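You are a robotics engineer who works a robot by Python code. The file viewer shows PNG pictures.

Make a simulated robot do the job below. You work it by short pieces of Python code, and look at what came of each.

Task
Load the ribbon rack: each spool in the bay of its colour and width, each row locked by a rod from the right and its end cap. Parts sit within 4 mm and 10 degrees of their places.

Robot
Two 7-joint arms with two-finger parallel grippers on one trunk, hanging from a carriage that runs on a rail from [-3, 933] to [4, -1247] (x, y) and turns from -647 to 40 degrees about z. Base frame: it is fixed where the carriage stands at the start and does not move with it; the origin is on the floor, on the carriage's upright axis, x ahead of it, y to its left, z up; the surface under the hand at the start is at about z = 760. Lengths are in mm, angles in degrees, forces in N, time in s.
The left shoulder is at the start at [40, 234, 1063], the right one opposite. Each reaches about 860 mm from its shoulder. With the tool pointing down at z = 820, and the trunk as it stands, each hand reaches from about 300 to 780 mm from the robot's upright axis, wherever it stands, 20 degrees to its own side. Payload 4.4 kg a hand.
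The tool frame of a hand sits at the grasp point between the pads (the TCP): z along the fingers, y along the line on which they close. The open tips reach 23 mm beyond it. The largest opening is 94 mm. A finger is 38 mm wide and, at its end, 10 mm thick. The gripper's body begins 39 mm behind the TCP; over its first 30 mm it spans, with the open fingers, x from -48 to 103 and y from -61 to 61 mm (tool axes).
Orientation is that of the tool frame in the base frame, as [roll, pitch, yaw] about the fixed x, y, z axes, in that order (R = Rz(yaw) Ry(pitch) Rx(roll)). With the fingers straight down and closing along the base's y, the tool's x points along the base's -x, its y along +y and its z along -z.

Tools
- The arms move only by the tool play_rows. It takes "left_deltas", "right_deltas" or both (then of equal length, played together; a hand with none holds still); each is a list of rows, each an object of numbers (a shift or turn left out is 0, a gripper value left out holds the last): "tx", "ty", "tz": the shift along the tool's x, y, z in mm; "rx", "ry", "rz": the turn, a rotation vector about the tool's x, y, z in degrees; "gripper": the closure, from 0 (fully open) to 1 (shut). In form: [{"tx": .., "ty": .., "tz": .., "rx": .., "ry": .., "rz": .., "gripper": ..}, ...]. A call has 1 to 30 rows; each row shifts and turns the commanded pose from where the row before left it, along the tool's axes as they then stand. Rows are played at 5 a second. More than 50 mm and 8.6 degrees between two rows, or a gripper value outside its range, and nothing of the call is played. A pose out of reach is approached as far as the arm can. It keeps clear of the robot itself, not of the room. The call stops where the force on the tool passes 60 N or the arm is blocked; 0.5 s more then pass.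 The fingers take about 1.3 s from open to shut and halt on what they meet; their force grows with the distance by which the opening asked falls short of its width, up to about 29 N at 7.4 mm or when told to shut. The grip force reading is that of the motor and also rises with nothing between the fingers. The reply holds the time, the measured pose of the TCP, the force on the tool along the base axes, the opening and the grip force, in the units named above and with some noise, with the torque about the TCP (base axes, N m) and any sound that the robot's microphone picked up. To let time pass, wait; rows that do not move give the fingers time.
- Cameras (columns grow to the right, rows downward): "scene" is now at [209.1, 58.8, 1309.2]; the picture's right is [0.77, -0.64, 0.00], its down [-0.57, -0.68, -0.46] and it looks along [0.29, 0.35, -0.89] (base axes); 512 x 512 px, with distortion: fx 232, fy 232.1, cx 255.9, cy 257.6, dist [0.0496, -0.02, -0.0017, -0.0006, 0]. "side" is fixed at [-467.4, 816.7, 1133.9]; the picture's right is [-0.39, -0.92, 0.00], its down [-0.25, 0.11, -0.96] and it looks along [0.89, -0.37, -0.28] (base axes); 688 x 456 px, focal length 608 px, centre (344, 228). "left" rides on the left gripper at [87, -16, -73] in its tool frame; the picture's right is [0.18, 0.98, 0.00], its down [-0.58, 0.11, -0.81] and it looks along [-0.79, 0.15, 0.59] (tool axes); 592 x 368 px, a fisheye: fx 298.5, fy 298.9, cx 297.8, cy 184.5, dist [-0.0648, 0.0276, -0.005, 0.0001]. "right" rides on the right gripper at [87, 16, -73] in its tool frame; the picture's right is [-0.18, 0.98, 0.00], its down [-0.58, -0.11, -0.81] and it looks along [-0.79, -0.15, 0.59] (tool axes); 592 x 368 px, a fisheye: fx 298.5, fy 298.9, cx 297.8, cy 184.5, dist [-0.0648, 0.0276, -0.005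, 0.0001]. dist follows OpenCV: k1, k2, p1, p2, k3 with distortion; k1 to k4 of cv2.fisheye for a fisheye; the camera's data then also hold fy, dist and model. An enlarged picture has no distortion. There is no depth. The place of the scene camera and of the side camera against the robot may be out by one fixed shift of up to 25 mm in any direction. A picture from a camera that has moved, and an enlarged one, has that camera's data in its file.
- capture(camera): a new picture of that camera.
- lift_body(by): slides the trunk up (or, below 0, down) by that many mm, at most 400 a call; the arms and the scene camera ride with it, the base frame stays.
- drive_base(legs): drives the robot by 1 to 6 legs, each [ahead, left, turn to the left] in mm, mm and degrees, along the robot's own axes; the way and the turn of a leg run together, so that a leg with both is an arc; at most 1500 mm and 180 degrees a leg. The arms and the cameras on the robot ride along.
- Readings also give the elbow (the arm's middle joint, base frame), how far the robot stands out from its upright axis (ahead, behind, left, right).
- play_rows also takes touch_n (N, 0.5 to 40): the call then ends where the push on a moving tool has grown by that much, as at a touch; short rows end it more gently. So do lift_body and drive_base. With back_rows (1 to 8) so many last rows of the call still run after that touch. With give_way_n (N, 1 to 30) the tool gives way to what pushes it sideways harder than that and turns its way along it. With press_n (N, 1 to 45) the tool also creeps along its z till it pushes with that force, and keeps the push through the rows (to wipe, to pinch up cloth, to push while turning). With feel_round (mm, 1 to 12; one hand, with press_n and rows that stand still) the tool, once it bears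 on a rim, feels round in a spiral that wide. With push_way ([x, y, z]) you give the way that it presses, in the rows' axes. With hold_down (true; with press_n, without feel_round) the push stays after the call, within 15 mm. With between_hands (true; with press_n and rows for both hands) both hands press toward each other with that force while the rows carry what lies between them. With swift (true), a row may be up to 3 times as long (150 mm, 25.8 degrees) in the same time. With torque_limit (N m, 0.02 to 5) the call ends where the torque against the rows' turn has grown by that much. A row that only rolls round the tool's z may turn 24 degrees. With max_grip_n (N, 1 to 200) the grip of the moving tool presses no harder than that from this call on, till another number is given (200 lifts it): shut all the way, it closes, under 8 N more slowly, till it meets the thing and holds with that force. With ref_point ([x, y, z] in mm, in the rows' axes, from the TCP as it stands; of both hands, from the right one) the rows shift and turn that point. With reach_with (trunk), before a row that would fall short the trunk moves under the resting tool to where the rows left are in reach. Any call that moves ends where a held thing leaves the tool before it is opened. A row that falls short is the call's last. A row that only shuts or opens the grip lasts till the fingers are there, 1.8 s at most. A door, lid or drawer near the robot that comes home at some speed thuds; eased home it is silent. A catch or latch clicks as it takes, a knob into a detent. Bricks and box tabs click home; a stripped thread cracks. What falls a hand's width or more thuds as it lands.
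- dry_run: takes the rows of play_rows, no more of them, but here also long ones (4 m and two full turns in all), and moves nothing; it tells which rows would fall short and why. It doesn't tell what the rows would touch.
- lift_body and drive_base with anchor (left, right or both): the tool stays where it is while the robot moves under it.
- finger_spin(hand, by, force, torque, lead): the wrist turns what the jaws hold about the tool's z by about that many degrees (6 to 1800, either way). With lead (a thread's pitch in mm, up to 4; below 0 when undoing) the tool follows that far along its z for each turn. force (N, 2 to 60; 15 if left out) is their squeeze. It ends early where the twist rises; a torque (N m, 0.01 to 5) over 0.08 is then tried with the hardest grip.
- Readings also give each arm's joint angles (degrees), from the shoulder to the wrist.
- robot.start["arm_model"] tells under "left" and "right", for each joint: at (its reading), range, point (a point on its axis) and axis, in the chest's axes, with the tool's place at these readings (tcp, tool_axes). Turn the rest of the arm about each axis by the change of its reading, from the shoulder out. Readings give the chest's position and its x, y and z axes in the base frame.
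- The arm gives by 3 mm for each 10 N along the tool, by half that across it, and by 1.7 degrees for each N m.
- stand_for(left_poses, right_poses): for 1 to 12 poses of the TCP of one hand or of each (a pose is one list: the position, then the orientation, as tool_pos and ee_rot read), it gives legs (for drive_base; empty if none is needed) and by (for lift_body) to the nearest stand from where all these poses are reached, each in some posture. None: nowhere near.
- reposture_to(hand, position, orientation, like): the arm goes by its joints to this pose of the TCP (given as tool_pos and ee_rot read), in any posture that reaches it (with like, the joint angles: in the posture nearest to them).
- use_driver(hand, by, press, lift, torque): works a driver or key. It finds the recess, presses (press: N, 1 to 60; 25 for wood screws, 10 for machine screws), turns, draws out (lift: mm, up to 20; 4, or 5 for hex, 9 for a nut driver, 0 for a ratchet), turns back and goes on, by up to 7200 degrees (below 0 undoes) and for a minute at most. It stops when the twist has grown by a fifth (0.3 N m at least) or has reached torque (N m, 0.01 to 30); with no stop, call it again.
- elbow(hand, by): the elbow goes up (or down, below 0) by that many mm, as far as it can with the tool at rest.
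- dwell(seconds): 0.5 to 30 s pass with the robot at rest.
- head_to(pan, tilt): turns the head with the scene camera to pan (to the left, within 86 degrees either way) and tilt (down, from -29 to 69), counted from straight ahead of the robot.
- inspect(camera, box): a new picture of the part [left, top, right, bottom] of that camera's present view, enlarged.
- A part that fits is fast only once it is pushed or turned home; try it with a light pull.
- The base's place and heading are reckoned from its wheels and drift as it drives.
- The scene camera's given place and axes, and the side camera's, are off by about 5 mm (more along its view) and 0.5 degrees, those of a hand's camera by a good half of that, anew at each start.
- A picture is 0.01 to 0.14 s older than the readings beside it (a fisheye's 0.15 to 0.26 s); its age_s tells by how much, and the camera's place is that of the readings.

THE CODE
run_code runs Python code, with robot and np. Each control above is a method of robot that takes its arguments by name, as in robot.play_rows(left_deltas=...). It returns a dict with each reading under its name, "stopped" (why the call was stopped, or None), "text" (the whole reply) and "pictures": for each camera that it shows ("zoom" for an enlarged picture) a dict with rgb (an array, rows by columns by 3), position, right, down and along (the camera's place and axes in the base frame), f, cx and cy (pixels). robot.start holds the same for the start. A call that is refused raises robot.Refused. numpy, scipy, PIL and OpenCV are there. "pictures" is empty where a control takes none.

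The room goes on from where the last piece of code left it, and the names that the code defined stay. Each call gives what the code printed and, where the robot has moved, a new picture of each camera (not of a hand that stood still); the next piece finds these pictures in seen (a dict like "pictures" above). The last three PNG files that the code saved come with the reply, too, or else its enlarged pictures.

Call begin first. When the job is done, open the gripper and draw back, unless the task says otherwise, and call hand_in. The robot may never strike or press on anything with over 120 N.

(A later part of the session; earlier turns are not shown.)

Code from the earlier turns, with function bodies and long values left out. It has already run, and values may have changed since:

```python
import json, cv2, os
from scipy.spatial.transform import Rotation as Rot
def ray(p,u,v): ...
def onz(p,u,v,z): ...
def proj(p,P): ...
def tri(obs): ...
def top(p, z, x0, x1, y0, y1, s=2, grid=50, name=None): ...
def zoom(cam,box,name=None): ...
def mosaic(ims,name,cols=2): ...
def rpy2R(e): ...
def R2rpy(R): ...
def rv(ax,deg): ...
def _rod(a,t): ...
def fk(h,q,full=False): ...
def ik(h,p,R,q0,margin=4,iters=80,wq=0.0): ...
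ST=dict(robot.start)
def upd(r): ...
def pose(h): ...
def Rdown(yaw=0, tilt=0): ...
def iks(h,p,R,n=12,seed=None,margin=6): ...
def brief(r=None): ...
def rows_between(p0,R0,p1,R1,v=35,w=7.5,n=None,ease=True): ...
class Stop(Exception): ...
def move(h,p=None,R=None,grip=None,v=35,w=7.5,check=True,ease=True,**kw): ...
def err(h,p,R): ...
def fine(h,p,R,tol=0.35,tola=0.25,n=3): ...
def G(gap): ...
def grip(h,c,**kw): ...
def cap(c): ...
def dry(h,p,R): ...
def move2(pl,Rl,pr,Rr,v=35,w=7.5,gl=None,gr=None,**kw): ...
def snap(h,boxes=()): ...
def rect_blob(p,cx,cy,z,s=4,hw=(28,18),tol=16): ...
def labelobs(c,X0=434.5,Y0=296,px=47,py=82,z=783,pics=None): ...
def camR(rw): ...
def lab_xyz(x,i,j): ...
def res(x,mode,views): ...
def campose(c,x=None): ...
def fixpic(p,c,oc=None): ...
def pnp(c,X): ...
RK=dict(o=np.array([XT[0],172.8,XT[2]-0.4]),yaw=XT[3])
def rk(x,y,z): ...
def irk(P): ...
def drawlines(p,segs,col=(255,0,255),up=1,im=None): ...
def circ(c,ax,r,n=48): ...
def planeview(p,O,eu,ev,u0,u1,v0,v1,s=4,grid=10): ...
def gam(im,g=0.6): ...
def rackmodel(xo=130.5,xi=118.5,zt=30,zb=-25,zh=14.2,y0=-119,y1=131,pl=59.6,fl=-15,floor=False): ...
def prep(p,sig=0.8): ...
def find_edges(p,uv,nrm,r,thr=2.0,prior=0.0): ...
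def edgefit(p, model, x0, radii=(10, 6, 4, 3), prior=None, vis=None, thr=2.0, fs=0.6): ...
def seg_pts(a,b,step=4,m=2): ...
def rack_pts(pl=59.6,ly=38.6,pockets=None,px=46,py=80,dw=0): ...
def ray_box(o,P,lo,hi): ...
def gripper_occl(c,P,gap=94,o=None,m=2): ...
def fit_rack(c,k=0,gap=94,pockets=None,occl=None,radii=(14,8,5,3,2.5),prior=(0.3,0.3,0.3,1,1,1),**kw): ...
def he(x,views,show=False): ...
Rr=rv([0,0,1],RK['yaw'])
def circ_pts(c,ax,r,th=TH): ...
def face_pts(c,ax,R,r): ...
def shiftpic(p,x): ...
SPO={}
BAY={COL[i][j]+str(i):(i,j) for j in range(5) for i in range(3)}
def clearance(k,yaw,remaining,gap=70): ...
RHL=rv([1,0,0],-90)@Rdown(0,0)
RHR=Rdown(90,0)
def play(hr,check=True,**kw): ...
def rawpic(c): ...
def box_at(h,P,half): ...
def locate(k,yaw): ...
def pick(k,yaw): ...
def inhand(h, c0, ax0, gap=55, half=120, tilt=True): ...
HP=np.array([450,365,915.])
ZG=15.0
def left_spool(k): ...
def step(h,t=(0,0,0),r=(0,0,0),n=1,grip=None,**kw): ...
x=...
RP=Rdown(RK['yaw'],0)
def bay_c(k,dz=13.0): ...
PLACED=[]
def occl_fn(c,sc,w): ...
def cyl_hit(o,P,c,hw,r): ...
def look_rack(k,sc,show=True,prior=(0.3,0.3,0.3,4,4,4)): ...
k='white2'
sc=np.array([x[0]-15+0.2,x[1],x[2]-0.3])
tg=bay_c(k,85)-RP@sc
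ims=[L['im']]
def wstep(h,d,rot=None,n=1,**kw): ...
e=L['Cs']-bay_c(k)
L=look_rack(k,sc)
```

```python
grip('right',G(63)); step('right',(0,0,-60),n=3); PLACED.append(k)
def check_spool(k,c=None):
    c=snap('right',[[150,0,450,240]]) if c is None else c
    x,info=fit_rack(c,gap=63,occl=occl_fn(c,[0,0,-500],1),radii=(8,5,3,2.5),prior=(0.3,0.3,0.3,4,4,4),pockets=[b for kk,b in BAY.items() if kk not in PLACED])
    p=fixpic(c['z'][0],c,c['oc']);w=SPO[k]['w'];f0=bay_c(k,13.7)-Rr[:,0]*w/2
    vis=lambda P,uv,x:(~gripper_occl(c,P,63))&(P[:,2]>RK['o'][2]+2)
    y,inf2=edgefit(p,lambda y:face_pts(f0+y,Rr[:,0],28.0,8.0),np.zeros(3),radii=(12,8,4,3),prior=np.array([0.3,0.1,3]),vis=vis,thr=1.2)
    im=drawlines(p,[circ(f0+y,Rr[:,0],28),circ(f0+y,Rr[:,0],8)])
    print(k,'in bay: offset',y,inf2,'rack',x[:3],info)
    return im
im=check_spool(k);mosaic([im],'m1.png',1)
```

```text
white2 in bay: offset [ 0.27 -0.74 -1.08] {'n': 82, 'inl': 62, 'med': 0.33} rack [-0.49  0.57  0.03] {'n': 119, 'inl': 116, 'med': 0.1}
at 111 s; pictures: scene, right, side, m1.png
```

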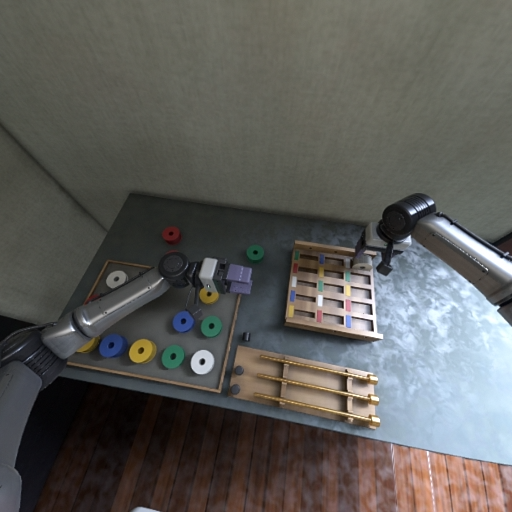

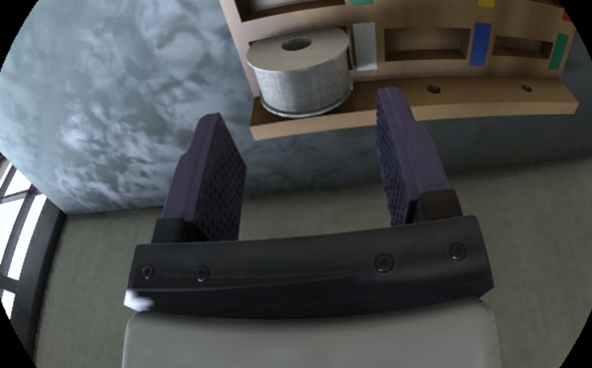

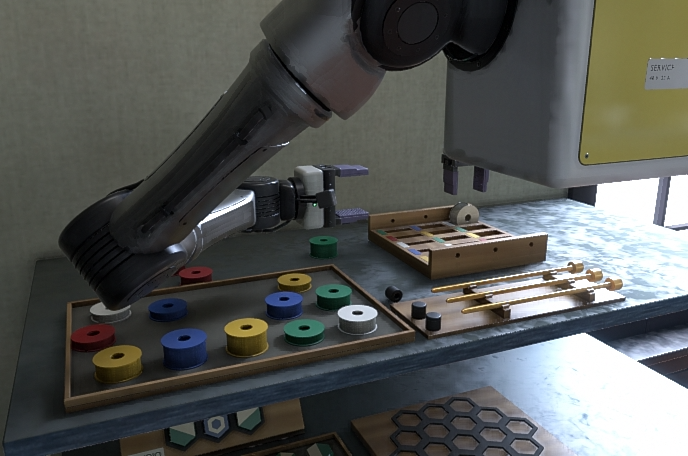

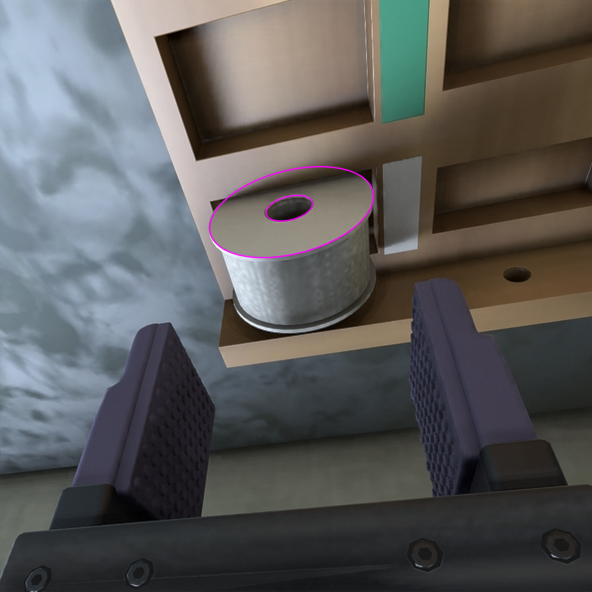

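```python
def clearance(k,yaw,gap=66):
    remaining=[o for o in SPO if o not in PLACED]
    c=SPO[k]['top'][:2];R=rv([0,0,1],yaw)[:2,:2]
    pts=np.array([[x,s*y] for x in np.linspace(-19,19,9) for y in(gap/2,gap/2+13) for s in(-1,1)])@R.T+c
    d=min([np.linalg.norm(pts-SPO[o]['top'][:2],axis=1).min()-28 for o in remaining if o!=k]+[99])
    if SPO[k]['base']>765: d=min(d,(pts[:,0]-205).min(),(497-pts[:,0]).min(),(pts[:,1]-453).min(),(879-pts[:,1]).min())
    else: d=min(d,(pts[:,0]-507).min() if c[1]>450 else 99)
    return d
def best_yaw(k):
    ys=[0,15,-15,30,-30,45,-45,60,75,90]
    cl=[min(clearance(k,y),10)-abs(y)*0.02 for y in ys];y=ys[int(np.argmax(cl))];return y,clearance(k,y)
def fetch(k):
    yaw,cl=best_yaw(k);print(k,'yaw',yaw,'clear',round(cl,1))
    if cl<3: raise Stop('tight')
    s=SPO[k]
    if pose('left')[1][2,2]>-0.9: move('left',[420,540,920],Rdown(0,0))
    im=locate(k,yaw)
    d=s['seen']-s['top']
    if np.abs(d[:2]).max()>5 or abs(d[2])>3.5 or s['info']['inl']<50: mosaic([im],'m1.png',1); raise Stop('odd location')
    pick(k,yaw)
    return im
def handover(k):
    s=SPO[k];w=s['w'];zc=s['gp'][2]-s['base']-w/2
    move2([420,520,915],Rdown(0,0),HP+[0,-100,30],RHR,gr=G(74))
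    move('left',HP-RHL[:,2]*zc,RHL)
    C,a=left_spool(k)
    move('right',C+[0,-42,ZG],RHR)
    p_,R_=pose('right');c0=R_.T@(C+a*w/2-p_)
    x,info,im,c=inhand('right',c0,[1,0,0],gap=72,half=100);print(' pre',x[:3]-c0,x[3:],info)
    if np.abs(x[:3]-c0).max()>4.5 or info['inl']<45 or np.abs(x[3:]).max()>3: mosaic([im],'m1.png',1); raise Stop('odd pre-grasp')
    step('right',(x[0]-w/2,x[1],x[2]-ZG),n=3,touch_n=8)
    grip('right',1.0);print(' both',ST['right_finger_gap'],ST['right_force'],ST['left_force'])
    if not 50<ST['right_finger_gap']<58: raise Stop('bad gap')
    grip('left',G(63)); step('left',(0,0,-55),n=3)
    x,info,im,c=inhand('right',[w/2+1,0,ZG],[1,0,0],half=130);print(' held',x,info,ST['right_finger_gap'])
    s['held']=x
    if info['inl']<55 or np.abs(x[3:]).max()>3: mosaic([im],'m1.png',1); raise Stop('odd hold')
    s['sc']=np.array([x[0]-w/2+0.2,x[1],x[2]-0.3])
    return im
PR=(0.3,0.3,0.3,15,15,15)
def place(k):
    s=SPO[k];sc=s['sc']
    move('right',bay_c(k,88)-RP@sc,RP)
    L=look_rack(k,sc,show=False,prior=PR);print(' hover',L['Cs']-bay_c(k),L['dp'],L['info'])
    if np.abs(L['dp']).max()>3.5: raise Stop('rack fit off')
    dr=np.degrees(Rot.from_matrix(RP@L['Rt'].T).as_rotvec())
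    wstep('right',bay_c(k,33)-L['Cs'],n=3)
    for it in range(3):
        L=look_rack(k,sc,prior=PR);e=L['Cs']-bay_c(k);print(' low',e,L['dp'],L['info'])
        if np.abs(L['dp']).max()>3.5 or np.abs(e[:2]).max()>4: mosaic([L['im']],'m1.png',1);raise Stop('rack fit off')
        if abs(e[0])<0.5 and abs(e[1])<0.9: break
        wstep('right',[-e[0],-e[1],0])
    z0=pose('right')[0][2]
    r=wstep('right',[0,0,-e[2]-2],n=5,touch_n=4,check=False)
    L2=look_rack(k,sc,prior=PR);e2=L2['Cs']-bay_c(k);print(' seated',e2,L2['info'],'drop',round(z0-pose('right')[0][2],1),ST['right_force'])
    if z0-pose('right')[0][2]<e[2]-4.5: mosaic([L2['im']],'m1.png',1);raise Stop('not seated')
    grip('right',G(63)); step('right',(0,0,-62),n=3); PLACED.append(k)
    return [L['im'],check_spool(k)]
def cycle(k):
    a=fetch(k);b=handover(k);c=place(k);return [a,b]+c
ims=cycle('blue1');mosaic(ims,'m1.png',2);brief()
```

```text
blue1 yaw 45 clear 10.7
blue1 seen [351.74 583.54 790.55] d [-0.91 -0.05  1.15] {'n': 119, 'inl': 88, 'med': 0.55}
grasp at [352.6 583.5 792.4] d [ 0.86 -0.04 -1.  ] gap 54.9 F [0.2, 0.2, 0.5] 29.0
 pre [-0.3  -0.54  0.27] [-0.54  0.26] {'n': 78, 'inl': 76, 'med': 0.22}
 both 54.6 [-1.5, 0.6, 0.1] [2.2, -1.0, -0.5]
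 held [10.09 -0.24 16.4   0.09  0.05] {'n': 119, 'inl': 91, 'med': 0.23} 54.6
 hover [ 1.87  0.08 75.87] [ 0.2   0.69 -0.87] {'n': 235, 'inl': 226, 'med': 0.17}
 low [-0.86  0.96 19.49] [ 0.46  0.47 -0.65] {'n': 177, 'inl': 156, 'med': 0.22}
 low [ 0.4  -0.09 19.48] [-0.18  0.32  0.44] {'n': 177, 'inl': 154, 'med': 0.22}
   >> stopped in row 5 (right hand): the force on the tool changed by as much as was asked; the commanded pose now lies on the row's line, as far along as the tool got
 seated [-0.04 -0.5   0.9 ] {'n': 143, 'inl': 122, 'med': 0.3} drop 18.0 [0.3, -0.1, 0.2]
blue1 in bay: offset [ 0.4  -0.27 -0.23] {'n': 87, 'inl': 78, 'med': 0.29} rack [ 0.    0.7  -1.01] {'n': 190, 'inl': 176, 'med': 0.21}
t=148.4 stop=None chest=[-1.3, 339.6, 1192.0]
 l: p=[449.9, 433.6, 914.7] e=[-90.0, 0.1, -179.9] F=[-0.2, -0.9, -0.3] T=[-0.01, 0.01, -0.01] gap=62.6 gf=0.0 q=[26, 40, -47, 101, 135, -48, 1]
 r: p=[614.7, 172.6, 878.3] e=[179.6, 0.4, -179.9] F=[1.1, 0.2, 0.3] T=[-0.01, 0.0, 0.01] gap=62.9 gf=0.1 q=[71, 27, -82, 74, 74, -84, 46]
at 148 s; pictures: scene, right, side, m1.png
```

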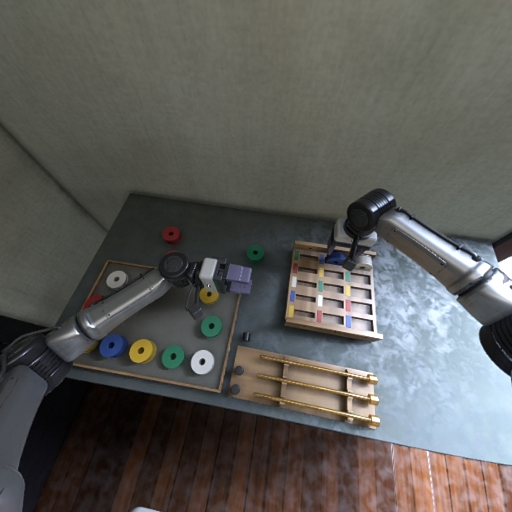

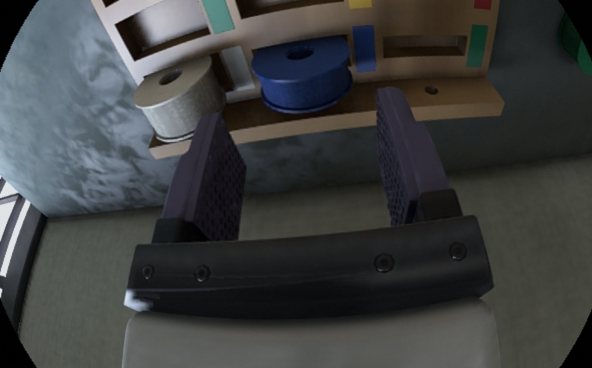

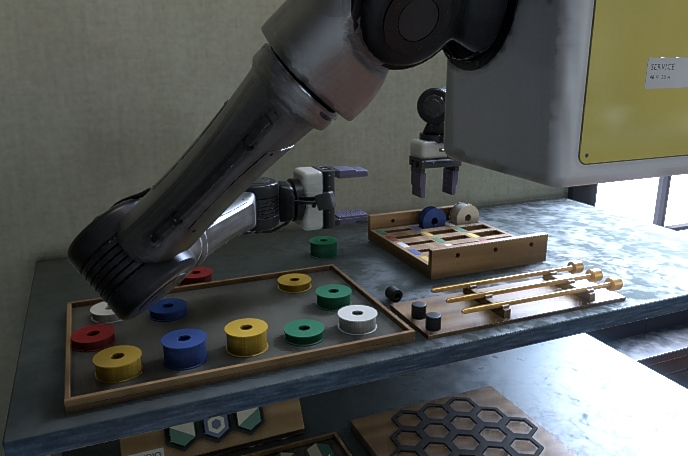

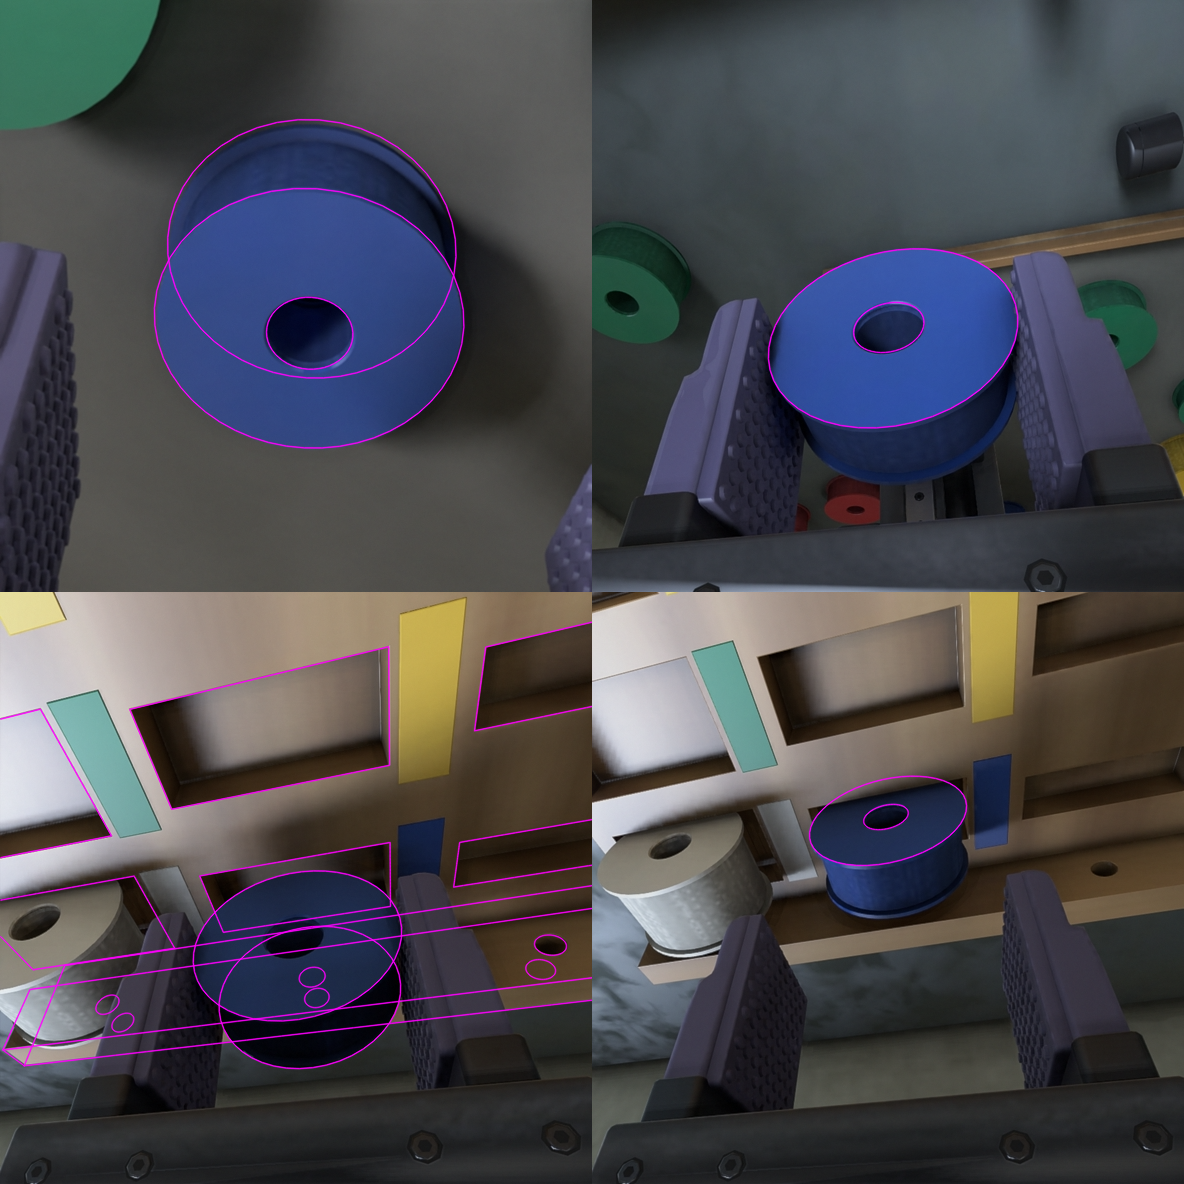

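```python
print(ST['left_elbow'])
HP=np.array([450,365,945.])
def elbow_ok(h='left',zmin=950):
    if ST[h+'_elbow'][2]<zmin:
        upd(robot.elbow(hand=h,by=float(zmin+30-ST[h+'_elbow'][2])));print(' elbow raised',ST[h+'_elbow'])
elbow_ok()
ims=[fetch('green0')];print(ST['left_elbow'],ST['left_joint angles'])
ims.append(handover('green0'));print(ST['left_elbow']);ims+=place('green0')
mosaic(ims,'m1.png',2);brief()
```

```text
[193.7, 796.3, 927.2]
 elbow raised [227.2, 827.1, 984.1]
green0 yaw 45 clear 11.0
   >> left hand out of reach, approached as far as the arm can: row 7 (row 7: joint 4 at its end (1 is at the shoulder); short by 7.0 mm and 2.0 degrees)
green0 seen [263.86 582.13 782.19] d [ 1.13 -0.85  0.79] {'n': 120, 'inl': 107, 'med': 0.41}
grasp at [264.7 582.2 794.4] d [0.84 0.07 1.  ] gap 54.7 F [-0.5, -1.1, -0.5] 28.6
   >> left hand out of reach, approached as far as the arm can: row 4 (row 4: joint 4 at its end (1 is at the shoulder); short by 15.0 mm and 0.0 degrees)
[228.5, 889.3, 1119.2] [74.0, 62.0, -113.4, 143.8, 54.3, -75.4, 133.1]
 pre [ 1.35 -0.71  0.47] [-0.91  0.16] {'n': 75, 'inl': 74, 'med': 0.2}
 both 54.9 [0.3, 0.1, 0.8] [-0.8, -0.4, -0.1]
 held [ 7.03 -0.28 14.74 -0.18  0.06] {'n': 120, 'inl': 90, 'med': 0.22} 54.9
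[206.3, 820.1, 965.3]
 hover [ 0.04 -1.17 75.03] [ 0.74 -0.23 -0.36] {'n': 188, 'inl': 184, 'med': 0.27}
 low [-0.07 -0.43 19.77] [ 0.73 -0.58 -0.22] {'n': 141, 'inl': 129, 'med': 0.28}
   >> stopped in row 5 (right hand): the force on the tool changed by as much as was asked; the commanded pose now lies on the row's line, as far along as the tool got
 seated [ 0.81 -0.29  0.56] {'n': 105, 'inl': 101, 'med': 0.33} drop 19.7 [-0.3, -0.4, 0.1]
green0 in bay: offset [ 0.44  0.63 -0.51] {'n': 87, 'inl': 74, 'med': 0.3} rack [-0.83 -0.69 -0.75] {'n': 136, 'inl': 133, 'med': 0.24}
t=184.7 stop=None chest=[-2.1, 339.8, 1193.2]
 l: p=[447.9, 440.0, 942.8] e=[-89.7, 0.2, 180.0] F=[0.2, -0.5, 0.3] T=[0.05, 0.0, -0.02] gap=62.7 gf=0.0 q=[32, 45, -54, 104, 143, -43, -1]
 r: p=[616.3, 253.1, 876.0] e=[179.9, -0.3, 180.0] F=[-0.7, 0.2, -0.4] T=[-0.02, 0.02, 0.02] gap=62.4 gf=0.0 q=[70, 17, -81, 67, 71, -86, 50]
at 185 s; pictures: scene, right, left, side, m1.png
```

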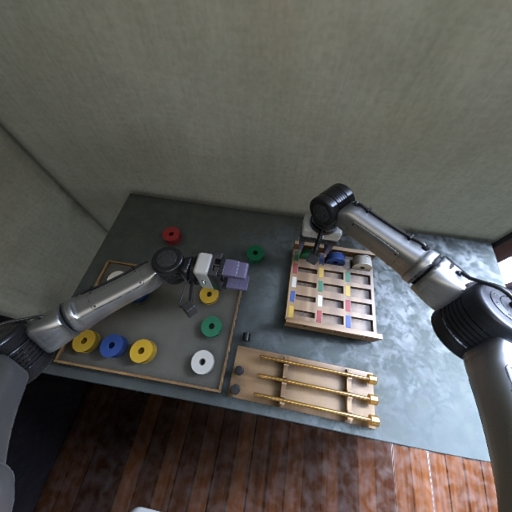

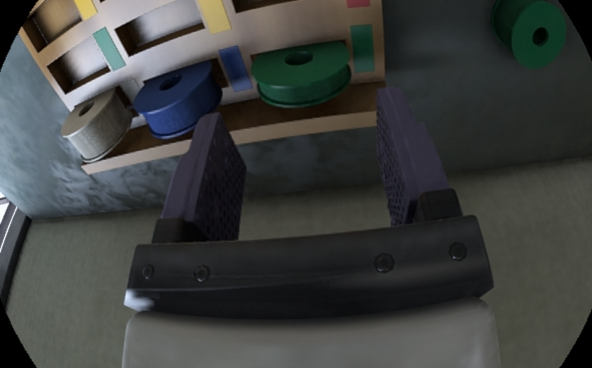

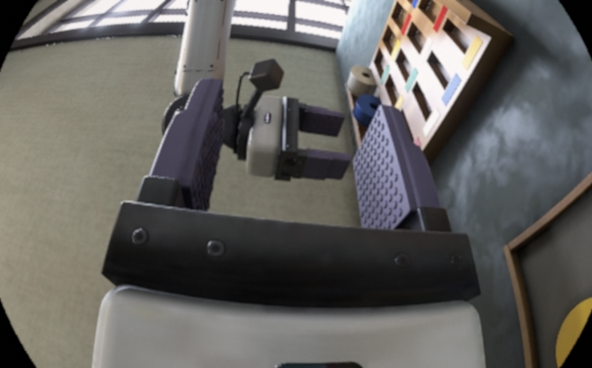

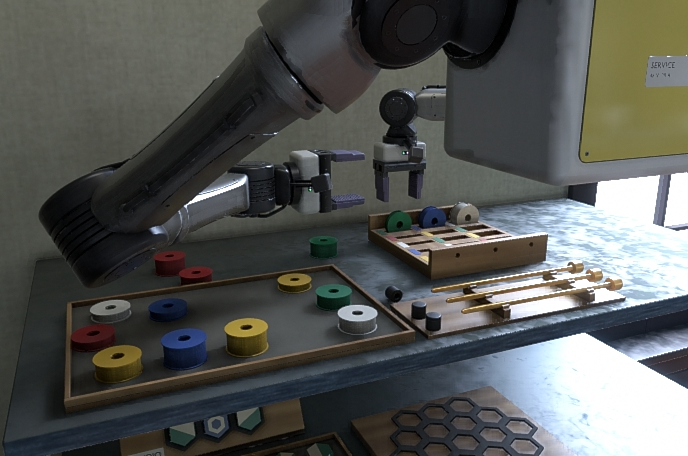

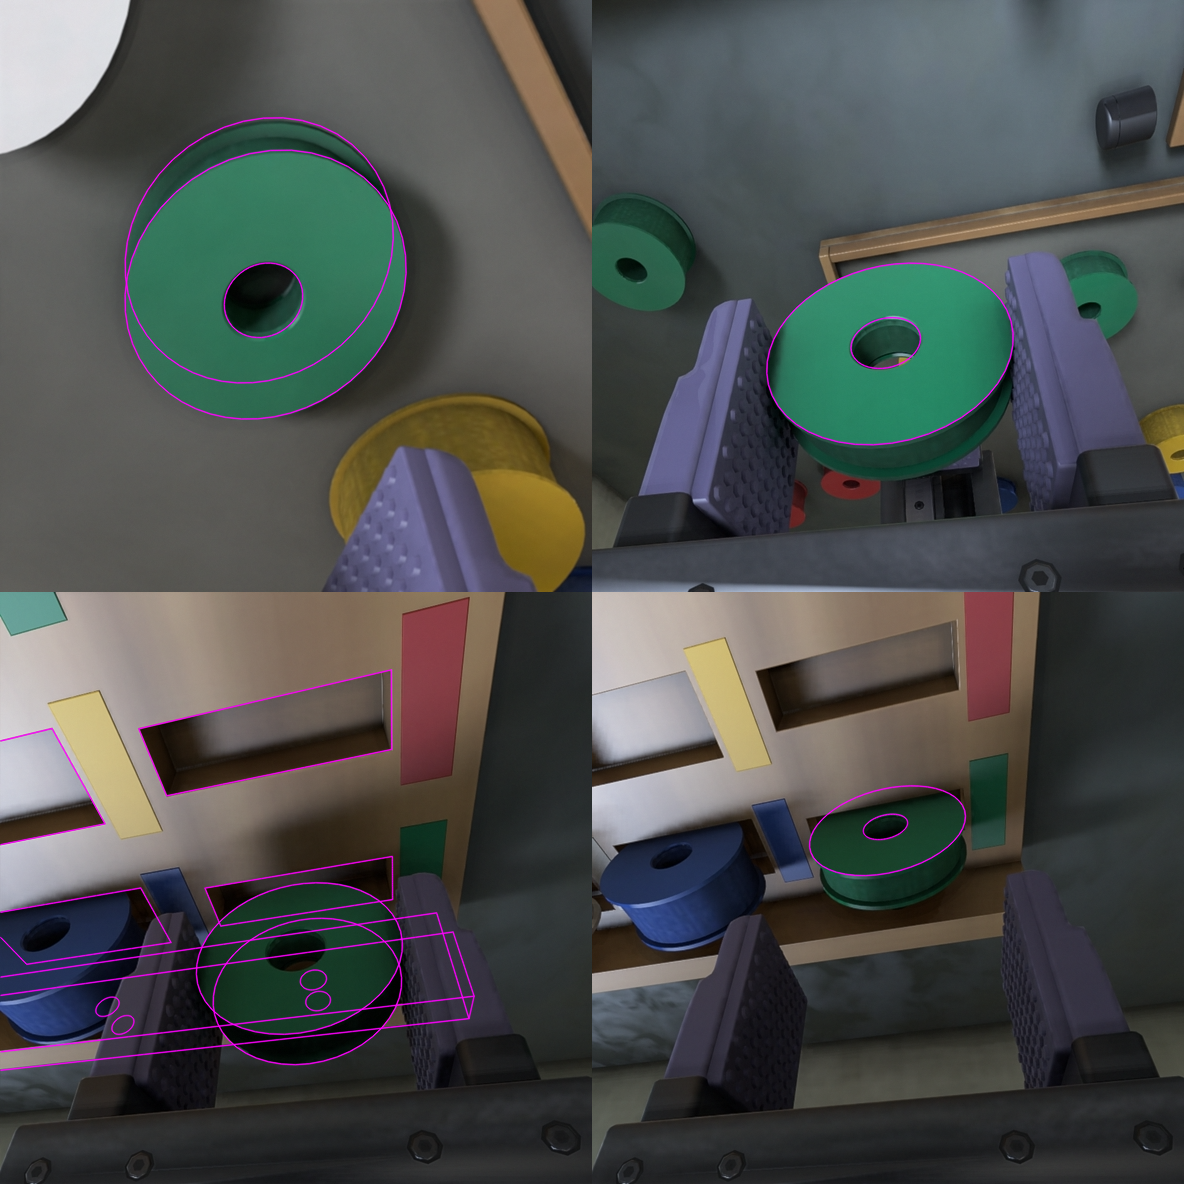

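```python
upd(robot.lift_body(by=25))
def locate(k,yaw):
    s=SPO[k];R=Rdown(yaw,0)
    near=np.hypot(s['top'][0]-40,s['top'][1]-574)<260
    hov=s['top']+[0,0,70]+R[:,0]*(0 if near else 22)
    hov[2]=max(hov[2],858)
    move('left',hov,R,grip=G(66))
    c=snap('left',[box_at('left',s['top'],75)]);p=fixpic(c['z'][0],c)
    vis=lambda P,uv,x:~gripper_occl(c,P,66)
    best=None
    for d in[(0,0),(2,0),(-2,0),(0,2),(0,-2)]:
        x,info=edgefit(p,lambda x:face_pts(x,[0,0,1],28.0,8.2),s['top']+[*d,0],radii=(24,16,8,4,3),prior=np.array([0,0,0.2]),vis=vis,thr=1.5)
        if best is None or info['inl']>best[1]['inl']: best=(x,info)
        if info['inl']>0.85*info['n'] and info['n']>70: break
    x,info=best
    im=drawlines(p,[circ(x,[0,0,1],28),circ(x,[0,0,1],8.2),circ(x-[0,0,s['w']],[0,0,1],28)])
    print(k,'seen',x,'d',x-s['top'],info)
    s['seen']=x;s['info']=info
    return im
def pick(k,yaw):
    s=SPO[k];R=Rdown(yaw,0);x=s['seen']
    tgt=np.array([x[0],x[1],s['base']+23+3.0]);pre=np.array([x[0],x[1],s['top'][2]+23+7])
    wstep('left',pre-pose('left')[0],n=2)
    dp,dr=err('left',pre,R)
    if np.linalg.norm(dp)>3 or np.linalg.norm(dr)>1: fine('left',pre,R,tol=2,tola=0.7)
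    wstep('left',tgt-pre,n=2,touch_n=8)
    grip('left',1.0)
    p,Rm=pose('left'); s['gp']=(p+tgt)/2; print('grasp at',p,'d',p-tgt,'gap',ST['left_finger_gap'],'F',ST['left_force'],ST['left_gripper_force'])
    if not 50<ST['left_finger_gap']<58: raise Stop('bad gap')
    move('left',[x[0],x[1],862],R)
def cycle(k):
    elbow_ok();a=fetch(k);b=handover(k);print(' elbow',ST['left_elbow']);c=place(k);return [a,b]+c
ims=cycle('red0');mosaic(ims,'m1.png',2);brief()
```

```text
red0 yaw 90 clear 9.7
red0 seen [360.08 849.8  782.22] d [ 1.48 -0.5   0.82] {'n': 115, 'inl': 80, 'med': 0.46}
grasp at [360.2 847.9 792.5] d [ 0.12 -1.9  -0.9 ] gap 54.6 F [0.1, 0.0, -0.7] 29.1
 pre [ 1.61 -1.4  -0.41] [-0.66  0.14] {'n': 79, 'inl': 79, 'med': 0.18}
 both 54.5 [0.2, -0.1, -0.2] [0.9, 0.3, 0.3]
 held [ 7.08 -0.28 16.09 -0.17  0.12] {'n': 120, 'inl': 93, 'med': 0.27} 54.5
 elbow [200.5, 808.5, 973.0]
 hover [ 0.6  -1.4  74.48] [ 1.03 -1.15  1.45] {'n': 274, 'inl': 256, 'med': 0.28}
 low [-0.03 -0.9  20.65] [0.3  0.07 1.31] {'n': 181, 'inl': 166, 'med': 0.3}
 low [-0.14  0.02 20.42] [ 0.49 -0.11  0.08] {'n': 182, 'inl': 166, 'med': 0.29}
   >> stopped in row 5 (right hand): the force on the tool changed by as much as was asked; the commanded pose now lies on the row's line, as far along as the tool got
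 seated [ 0.18 -0.29  0.79] {'n': 135, 'inl': 125, 'med': 0.31} drop 19.4 [-0.3, 0.5, 0.9]
red0 in bay: offset [ 0.35 -0.32 -0.27] {'n': 86, 'inl': 71, 'med': 0.28} rack [ 0.3   1.05 -0.92] {'n': 236, 'inl': 223, 'med': 0.3}
t=222.9 stop=None chest=[-0.7, 339.5, 1216.2]
 l: p=[449.7, 438.3, 945.2] e=[-90.0, 0.0, 179.9] F=[0.1, 0.1, 0.2] T=[-0.03, -0.05, -0.02] gap=62.6 gf=0.0 q=[29, 42, -50, 102, 139, -46, -1]
 r: p=[570.5, 253.5, 878.4] e=[179.6, 0.2, -179.7] F=[-0.3, 0.2, 0.4] T=[0.02, 0.02, -0.01] gap=62.6 gf=0.0 q=[66, 21, -80, 80, 68, -86, 56]
at 223 s; pictures: scene, right, left, side, m1.png
```

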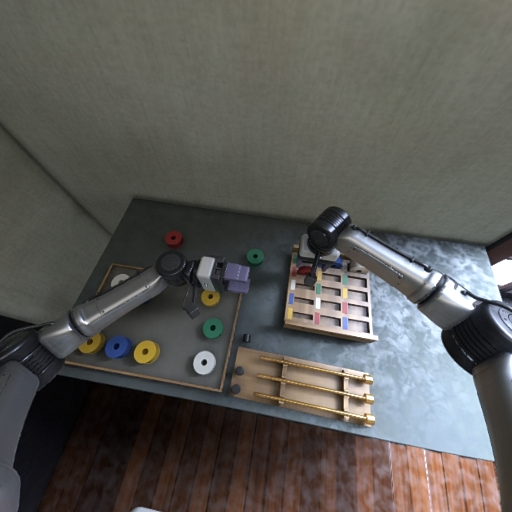

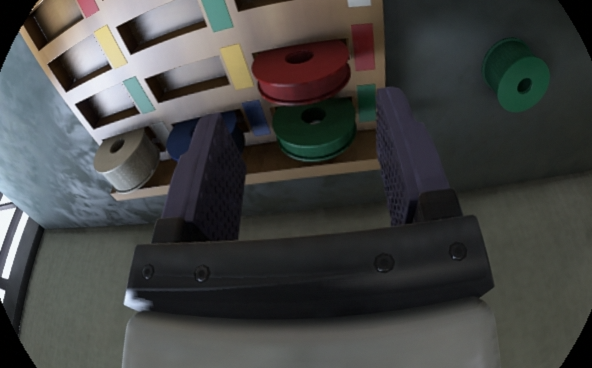

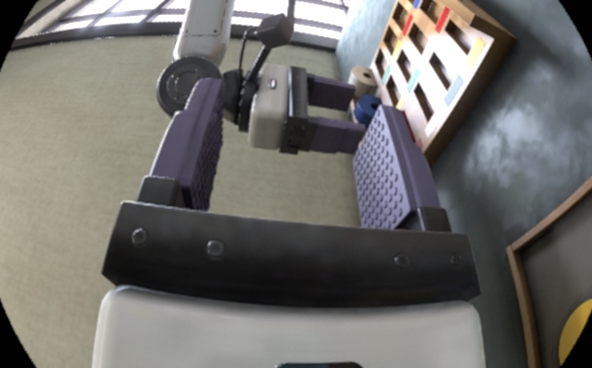

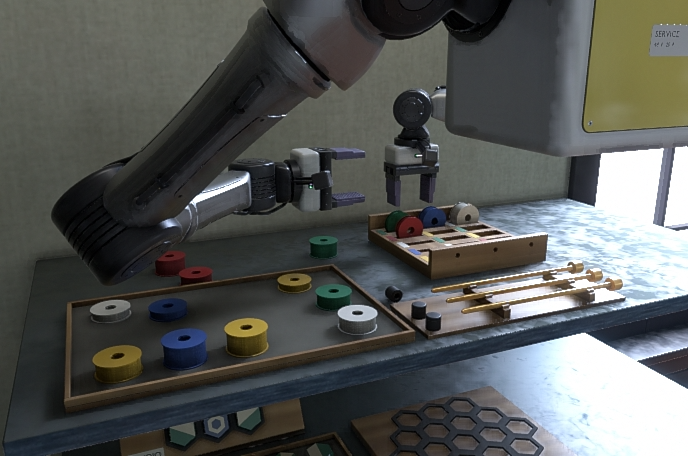

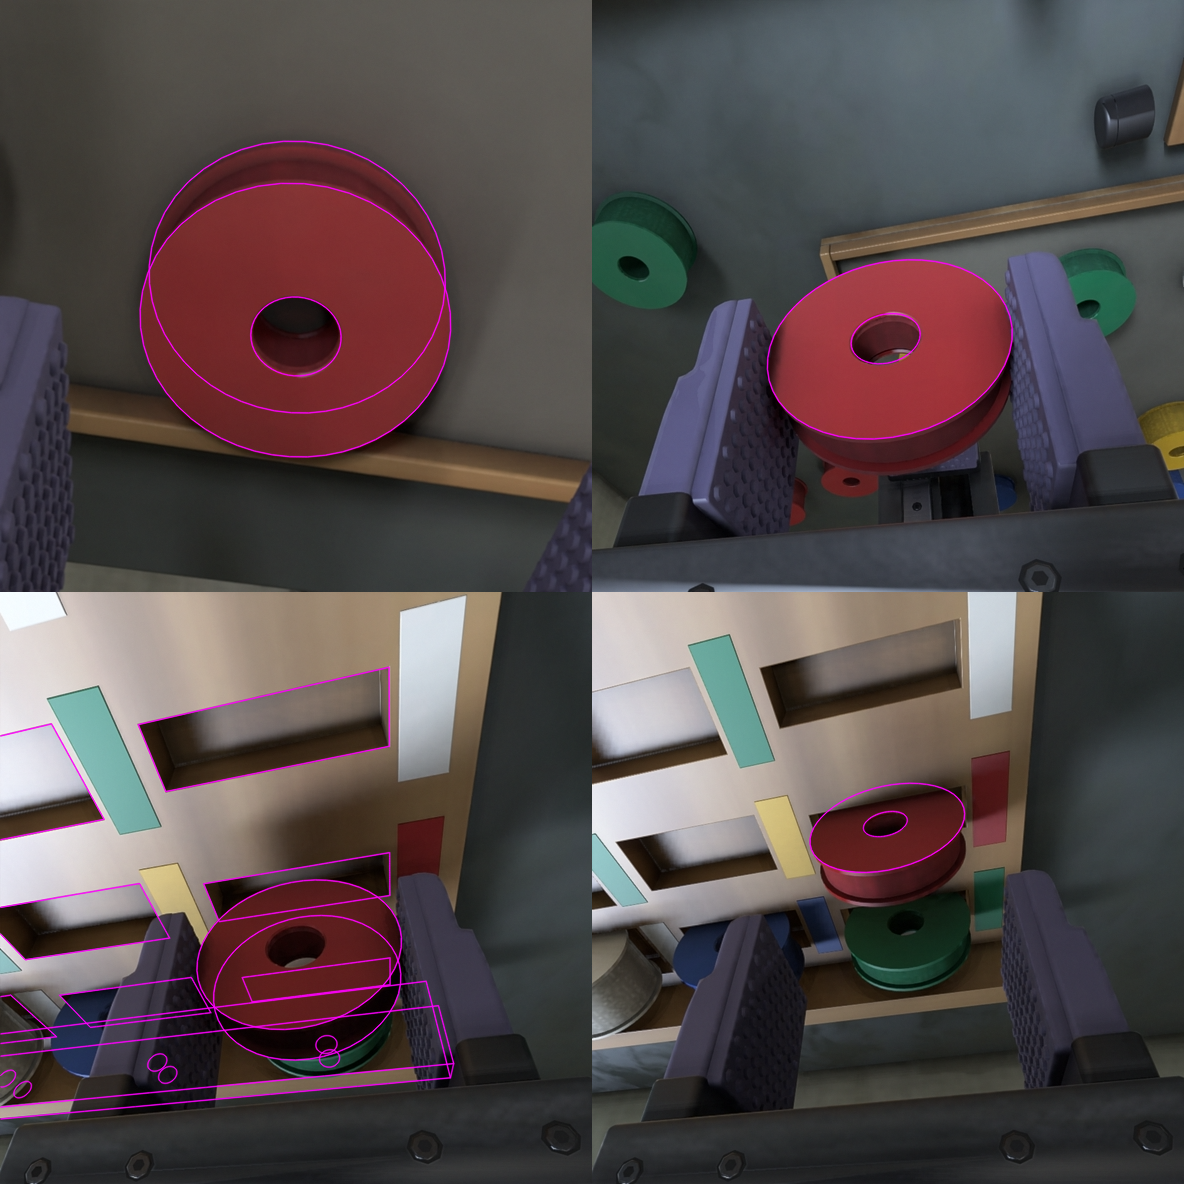

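```python
ims=cycle('yellow1')+cycle('green2');mosaic([cv2.resize(i,None,fx=0.7,fy=0.7,interpolation=cv2.INTER_AREA) for i in ims],'m1.png',4);brief()
```

```text
yellow1 yaw 90 clear 11.5
yellow1 seen [262.99 823.37 791.15] d [ 0.53 -1.18  1.75] {'n': 116, 'inl': 82, 'med': 0.39}
grasp at [261.3 822.3 793.4] d [-1.69 -1.07  0.  ] gap 54.9 F [0.1, -0.2, -0.1] 28.3
 pre [ 0.55  0.53 -1.13] [-0.36  0.15] {'n': 76, 'inl': 76, 'med': 0.2}
 both 54.8 [-1.0, 0.4, 0.6] [1.1, 1.1, 0.4]
 held [ 9.96 -0.25 15.67  0.43  0.01] {'n': 119, 'inl': 90, 'med': 0.26} 54.8
 elbow [193.3, 795.3, 949.1]
 hover [-0.01 -0.09 73.89] [ 0.49 -0.2   0.83] {'n': 272, 'inl': 252, 'med': 0.25}
 low [ 0.53  0.8  19.29] [ 0.17 -0.29  0.13] {'n': 186, 'inl': 165, 'med': 0.26}
 low [-0.17 -0.3  19.28] [ 0.33  0.3  -1.67] {'n': 185, 'inl': 163, 'med': 0.28}
   >> stopped in row 5 (right hand): the force on the tool changed by as much as was asked; the commanded pose now lies on the row's line, as far along as the tool got
 seated [ 0.83 -0.62  0.52] {'n': 149, 'inl': 136, 'med': 0.32} drop 20.6 [-0.1, 0.3, 0.9]
yellow1 in bay: offset [ 0.85 -0.49 -0.29] {'n': 87, 'inl': 75, 'med': 0.23} rack [-0.96  0.61 -0.42] {'n': 225, 'inl': 198, 'med': 0.24}
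 elbow raised [207.9, 809.8, 981.7]
green2 yaw 0 clear 99
green2 seen [602.29 423.99 792.38] d [-0.88 -0.46  1.08] {'n': 113, 'inl': 99, 'med': 0.15}
grasp at [603.3 423.4 786.9] d [ 1.01 -0.59 -0.4 ] gap 55.7 F [0.6, 0.2, 0.0] 29.0
 pre [ 1.84  1.25 -0.13] [-0.46  0.33] {'n': 88, 'inl': 88, 'med': 0.21}
 both 55.3 [2.1, 0.1, -0.9] [-2.2, 0.4, -0.2]
 held [15.   -0.17 14.2   0.24  0.27] {'n': 120, 'inl': 91, 'med': 0.21} 55.3
 elbow [202.3, 808.8, 971.9]
 hover [ 1.87  0.98 72.22] [ 0.02 -0.04  0.08] {'n': 137, 'inl': 136, 'med': 0.2}
 low [-0.66  0.57 20.16] [-1.04 -0.08 -0.18] {'n': 117, 'inl': 105, 'med': 0.29}
 low [ 0.73 -0.76 20.12] [-0.75 -0.22  0.28] {'n': 110, 'inl': 104, 'med': 0.24}
 low [-0.44  0.2  20.1 ] [ 0.28 -0.16  0.66] {'n': 114, 'inl': 104, 'med': 0.24}
   >> stopped in row 5 (right hand): the force on the tool changed by as much as was asked; the commanded pose now lies on the row's line, as far along as the tool got
 seated [-0.45  0.18  1.31] {'n': 87, 'inl': 75, 'med': 0.24} drop 18.7 [0.2, -0.8, 0.2]
green2 in bay: offset [0.04 1.51 0.01] {'n': 87, 'inl': 72, 'med': 0.2} rack [-1.   -0.05  0.26] {'n': 95, 'inl': 94, 'med': 0.18}
t=297.1 stop=None chest=[-0.9, 338.7, 1218.3]
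 l: p=[446.0, 431.9, 944.4] e=[-90.2, 0.1, 179.8] F=[-0.3, -0.4, -0.3] T=[0.0, -0.01, 0.01] gap=62.9 gf=0.0 q=[30, 42, -52, 102, 140, -45, -2]
 r: p=[568.5, 93.4, 877.0] e=[179.7, 0.0, -179.7] F=[0.5, 0.7, 0.0] T=[0.02, -0.02, 0.0] gap=63.6 gf=0.0 q=[62, 39, -76, 85, 69, -84, 43]
at 297 s; pictures: scene, right, left, side, m1.png
```

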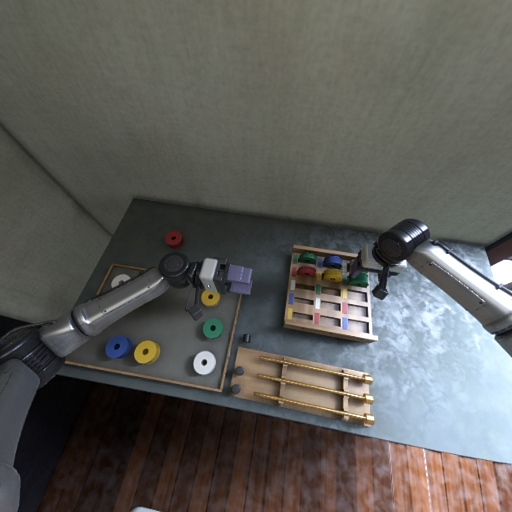

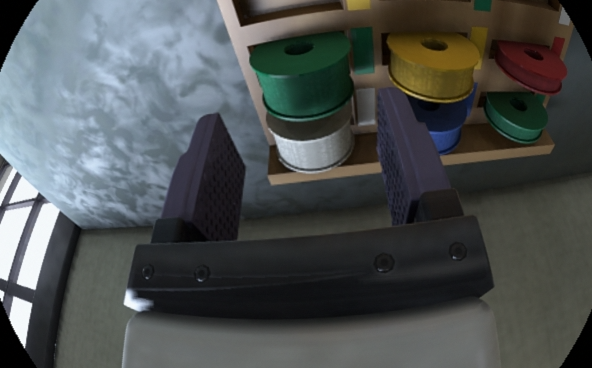

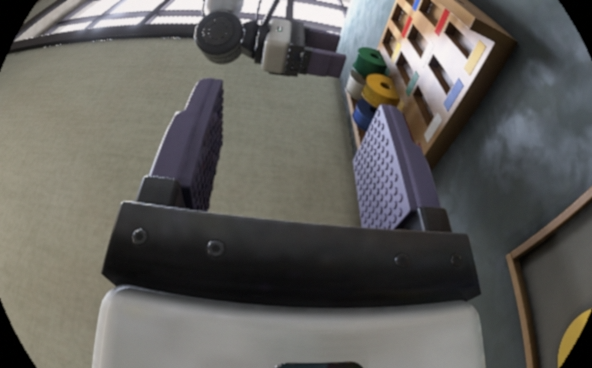

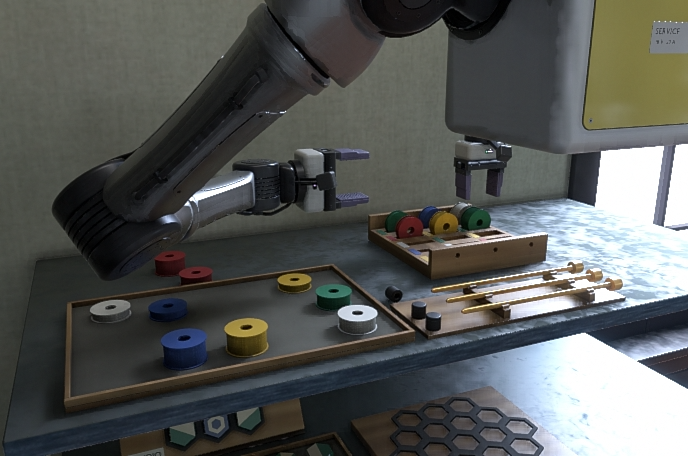

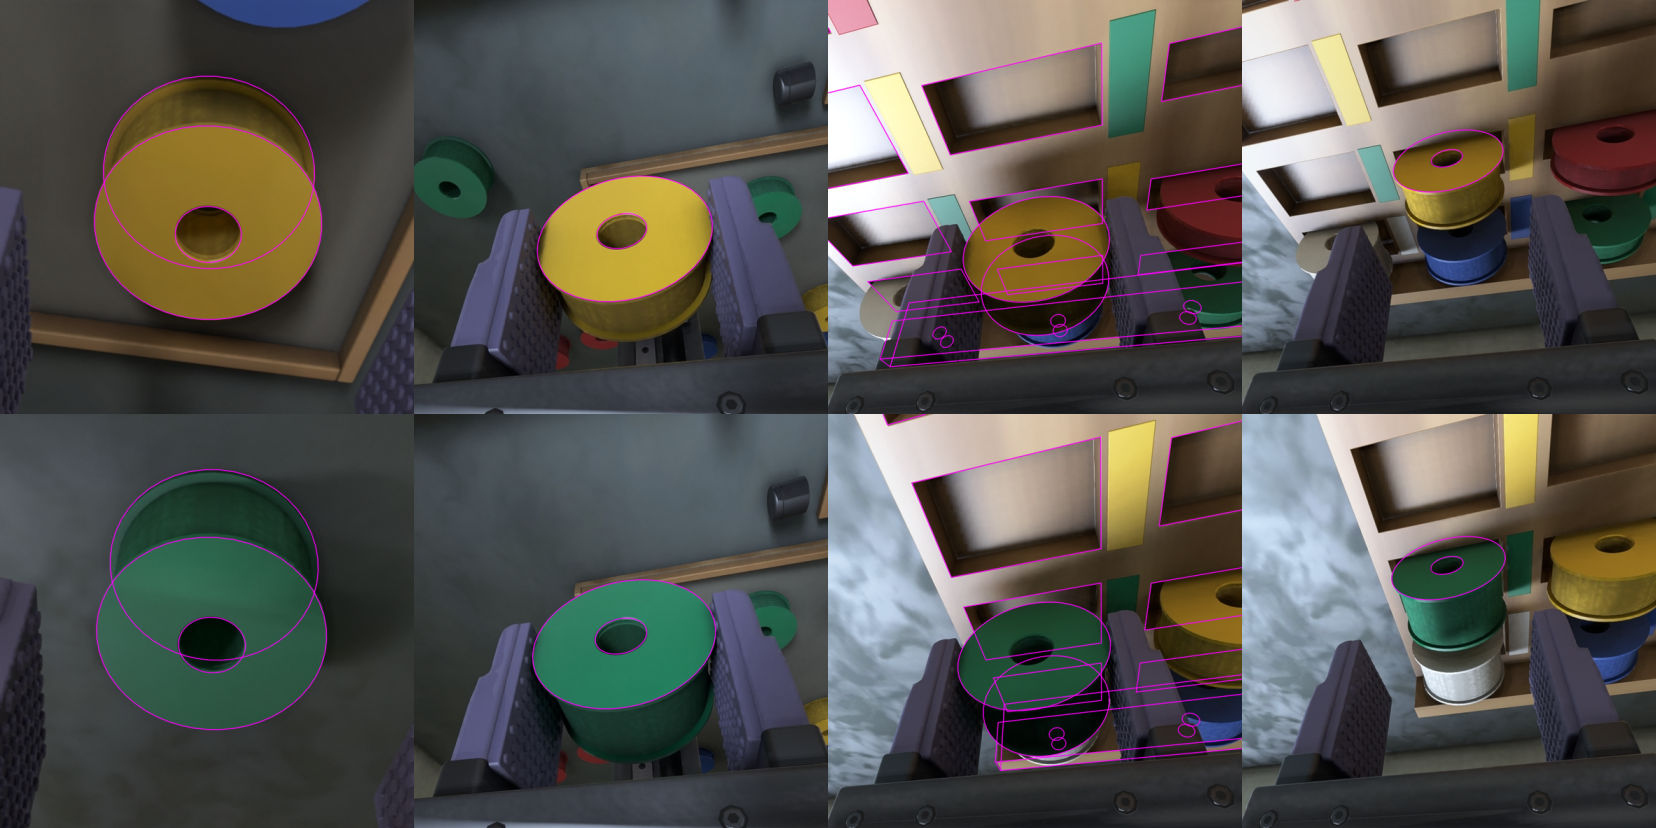

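```python
def run(ks):
    ims=[]
    try:
        for k in ks: ims+=cycle(k)
    finally:
        if ims: mosaic([cv2.resize(i,None,fx=0.6,fy=0.6,interpolation=cv2.INTER_AREA) for i in ims],'m2.png',4)
    brief()
run(['white0','green1','yellow2'])
```

```text
white0 yaw 45 clear 8.3
white0 seen [443.22 824.67 782.6 ] d [ 1.2  -0.03  1.2 ] {'n': 111, 'inl': 97, 'med': 0.15}
grasp at [442.7 823.8 792.4] d [-0.52 -0.87 -1.  ] gap 54.8 F [-0.5, 0.7, -0.4] 28.8
 pre [-0.46 -0.92 -1.64] [-1.54 -0.18] {'n': 71, 'inl': 70, 'med': 0.2}
 both 54.7 [-0.9, 0.4, 0.7] [1.7, -0.5, -0.2]
 held [ 6.57 -0.3  15.19 -0.68 -0.36] {'n': 120, 'inl': 88, 'med': 0.27} 54.7
 elbow [193.7, 804.2, 965.0]
 hover [-0.53  2.33 77.29] [ 0.55 -0.61  0.54] {'n': 272, 'inl': 255, 'med': 0.21}
 low [ 0.24  0.08 20.69] [-0.45 -0.17  0.74] {'n': 179, 'inl': 168, 'med': 0.26}
   >> stopped in row 5 (right hand): the force on the tool changed by as much as was asked; the commanded pose now lies on the row's line, as far along as the tool got
 seated [ 0.73 -0.59  0.62] {'n': 135, 'inl': 115, 'med': 0.23} drop 19.9 [-0.3, 0.0, 0.2]
white0 in bay: offset [-0.12 -0.45 -0.24] {'n': 86, 'inl': 71, 'med': 0.36} rack [-0.18 -0.21  0.19] {'n': 253, 'inl': 234, 'med': 0.2}
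green1 yaw 60 clear 11.0
green1 seen [353.55 502.65 791.74] d [-0.12 -0.76  2.34] {'n': 120, 'inl': 60, 'med': 0.99}
grasp at [353.2 501.  792.3] d [-0.35 -1.65 -1.1 ] gap 55.8 F [0.1, 0.2, -0.4] 28.4
 pre [ 0.19 -2.25 -1.77] [-1.33  0.18] {'n': 73, 'inl': 73, 'med': 0.19}
 both 55.0 [-3.6, -0.9, 0.7] [3.1, 1.3, 0.8]
 held [11.67 -0.26 15.59 -0.46 -0.04] {'n': 120, 'inl': 94, 'med': 0.27} 55.0
 elbow [191.6, 797.3, 961.6]
 hover [ 0.4   1.28 76.66] [ 1.11 -0.12 -0.29] {'n': 273, 'inl': 250, 'med': 0.21}
 low [ 0.17 -0.69 19.07] [-0.32 -0.52 -0.07] {'n': 183, 'inl': 163, 'med': 0.28}
   >> stopped in row 5 (right hand): the force on the tool changed by as much as was asked; the commanded pose now lies on the row's line, as far along as the tool got
 seated [ 0.31 -1.05  1.46] {'n': 150, 'inl': 139, 'med': 0.29} drop 18.3 [-0.1, 1.0, 1.1]
green1 in bay: offset [ 0.44 -2.    0.09] {'n': 88, 'inl': 75, 'med': 0.33} rack [ 0.52  0.31 -0.14] {'n': 243, 'inl': 222, 'med': 0.21}
yellow2 yaw 45 clear 11.7
yellow2 seen [263.63 663.13 799.77] d [0.27 0.2  2.37] {'n': 116, 'inl': 77, 'med': 0.43}
grasp at [263.1 663.2 792.4] d [-0.53  0.07 -1.  ] gap 54.9 F [0.6, -0.8, -0.3] 28.7
 pre [ 0.86  1.22 -1.33] [-0.34 -0.37] {'n': 86, 'inl': 86, 'med': 0.2}
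 both 54.7 [2.2, 0.1, 0.3] [-1.0, -0.3, 0.0]
 held [15.78 -0.34 13.98  0.1  -0.36] {'n': 118, 'inl': 90, 'med': 0.2} 54.7
 elbow [190.4, 789.6, 948.4]
 hover [ 1.28 -1.83 75.62] [-0.24  0.47 -0.33] {'n': 136, 'inl': 133, 'med': 0.18}
 low [-0.31  0.52 19.83] [-0.43 -0.23 -0.12] {'n': 112, 'inl': 107, 'med': 0.26}
   >> stopped in row 5 (right hand): the force on the tool changed by as much as was asked; the commanded pose now lies on the row's line, as far along as the tool got
 seated [0.9  0.79 0.69] {'n': 98, 'inl': 85, 'med': 0.31} drop 19.9 [0.5, -0.1, 0.9]
yellow2 in bay: offset [ 0.12  0.75 -0.53] {'n': 86, 'inl': 69, 'med': 0.34} rack [-0.86  0.93 -0.34] {'n': 118, 'inl': 118, 'med': 0.23}
t=400.6 stop=None chest=[-1.9, 339.6, 1217.6]
 l: p=[449.7, 432.1, 947.1] e=[-90.1, 0.0, -179.6] F=[-0.1, 0.1, -0.6] T=[-0.02, -0.02, -0.02] gap=62.9 gf=0.0 q=[24, 39, -43, 102, 131, -49, 5]
 r: p=[524.9, 93.6, 876.4] e=[179.8, -0.1, -179.5] F=[-1.2, -0.3, 0.4] T=[-0.03, 0.03, 0.02] gap=62.9 gf=0.1 q=[57, 43, -71, 95, 66, -87, 48]
at 401 s; pictures: scene, right, side, m2.png
```

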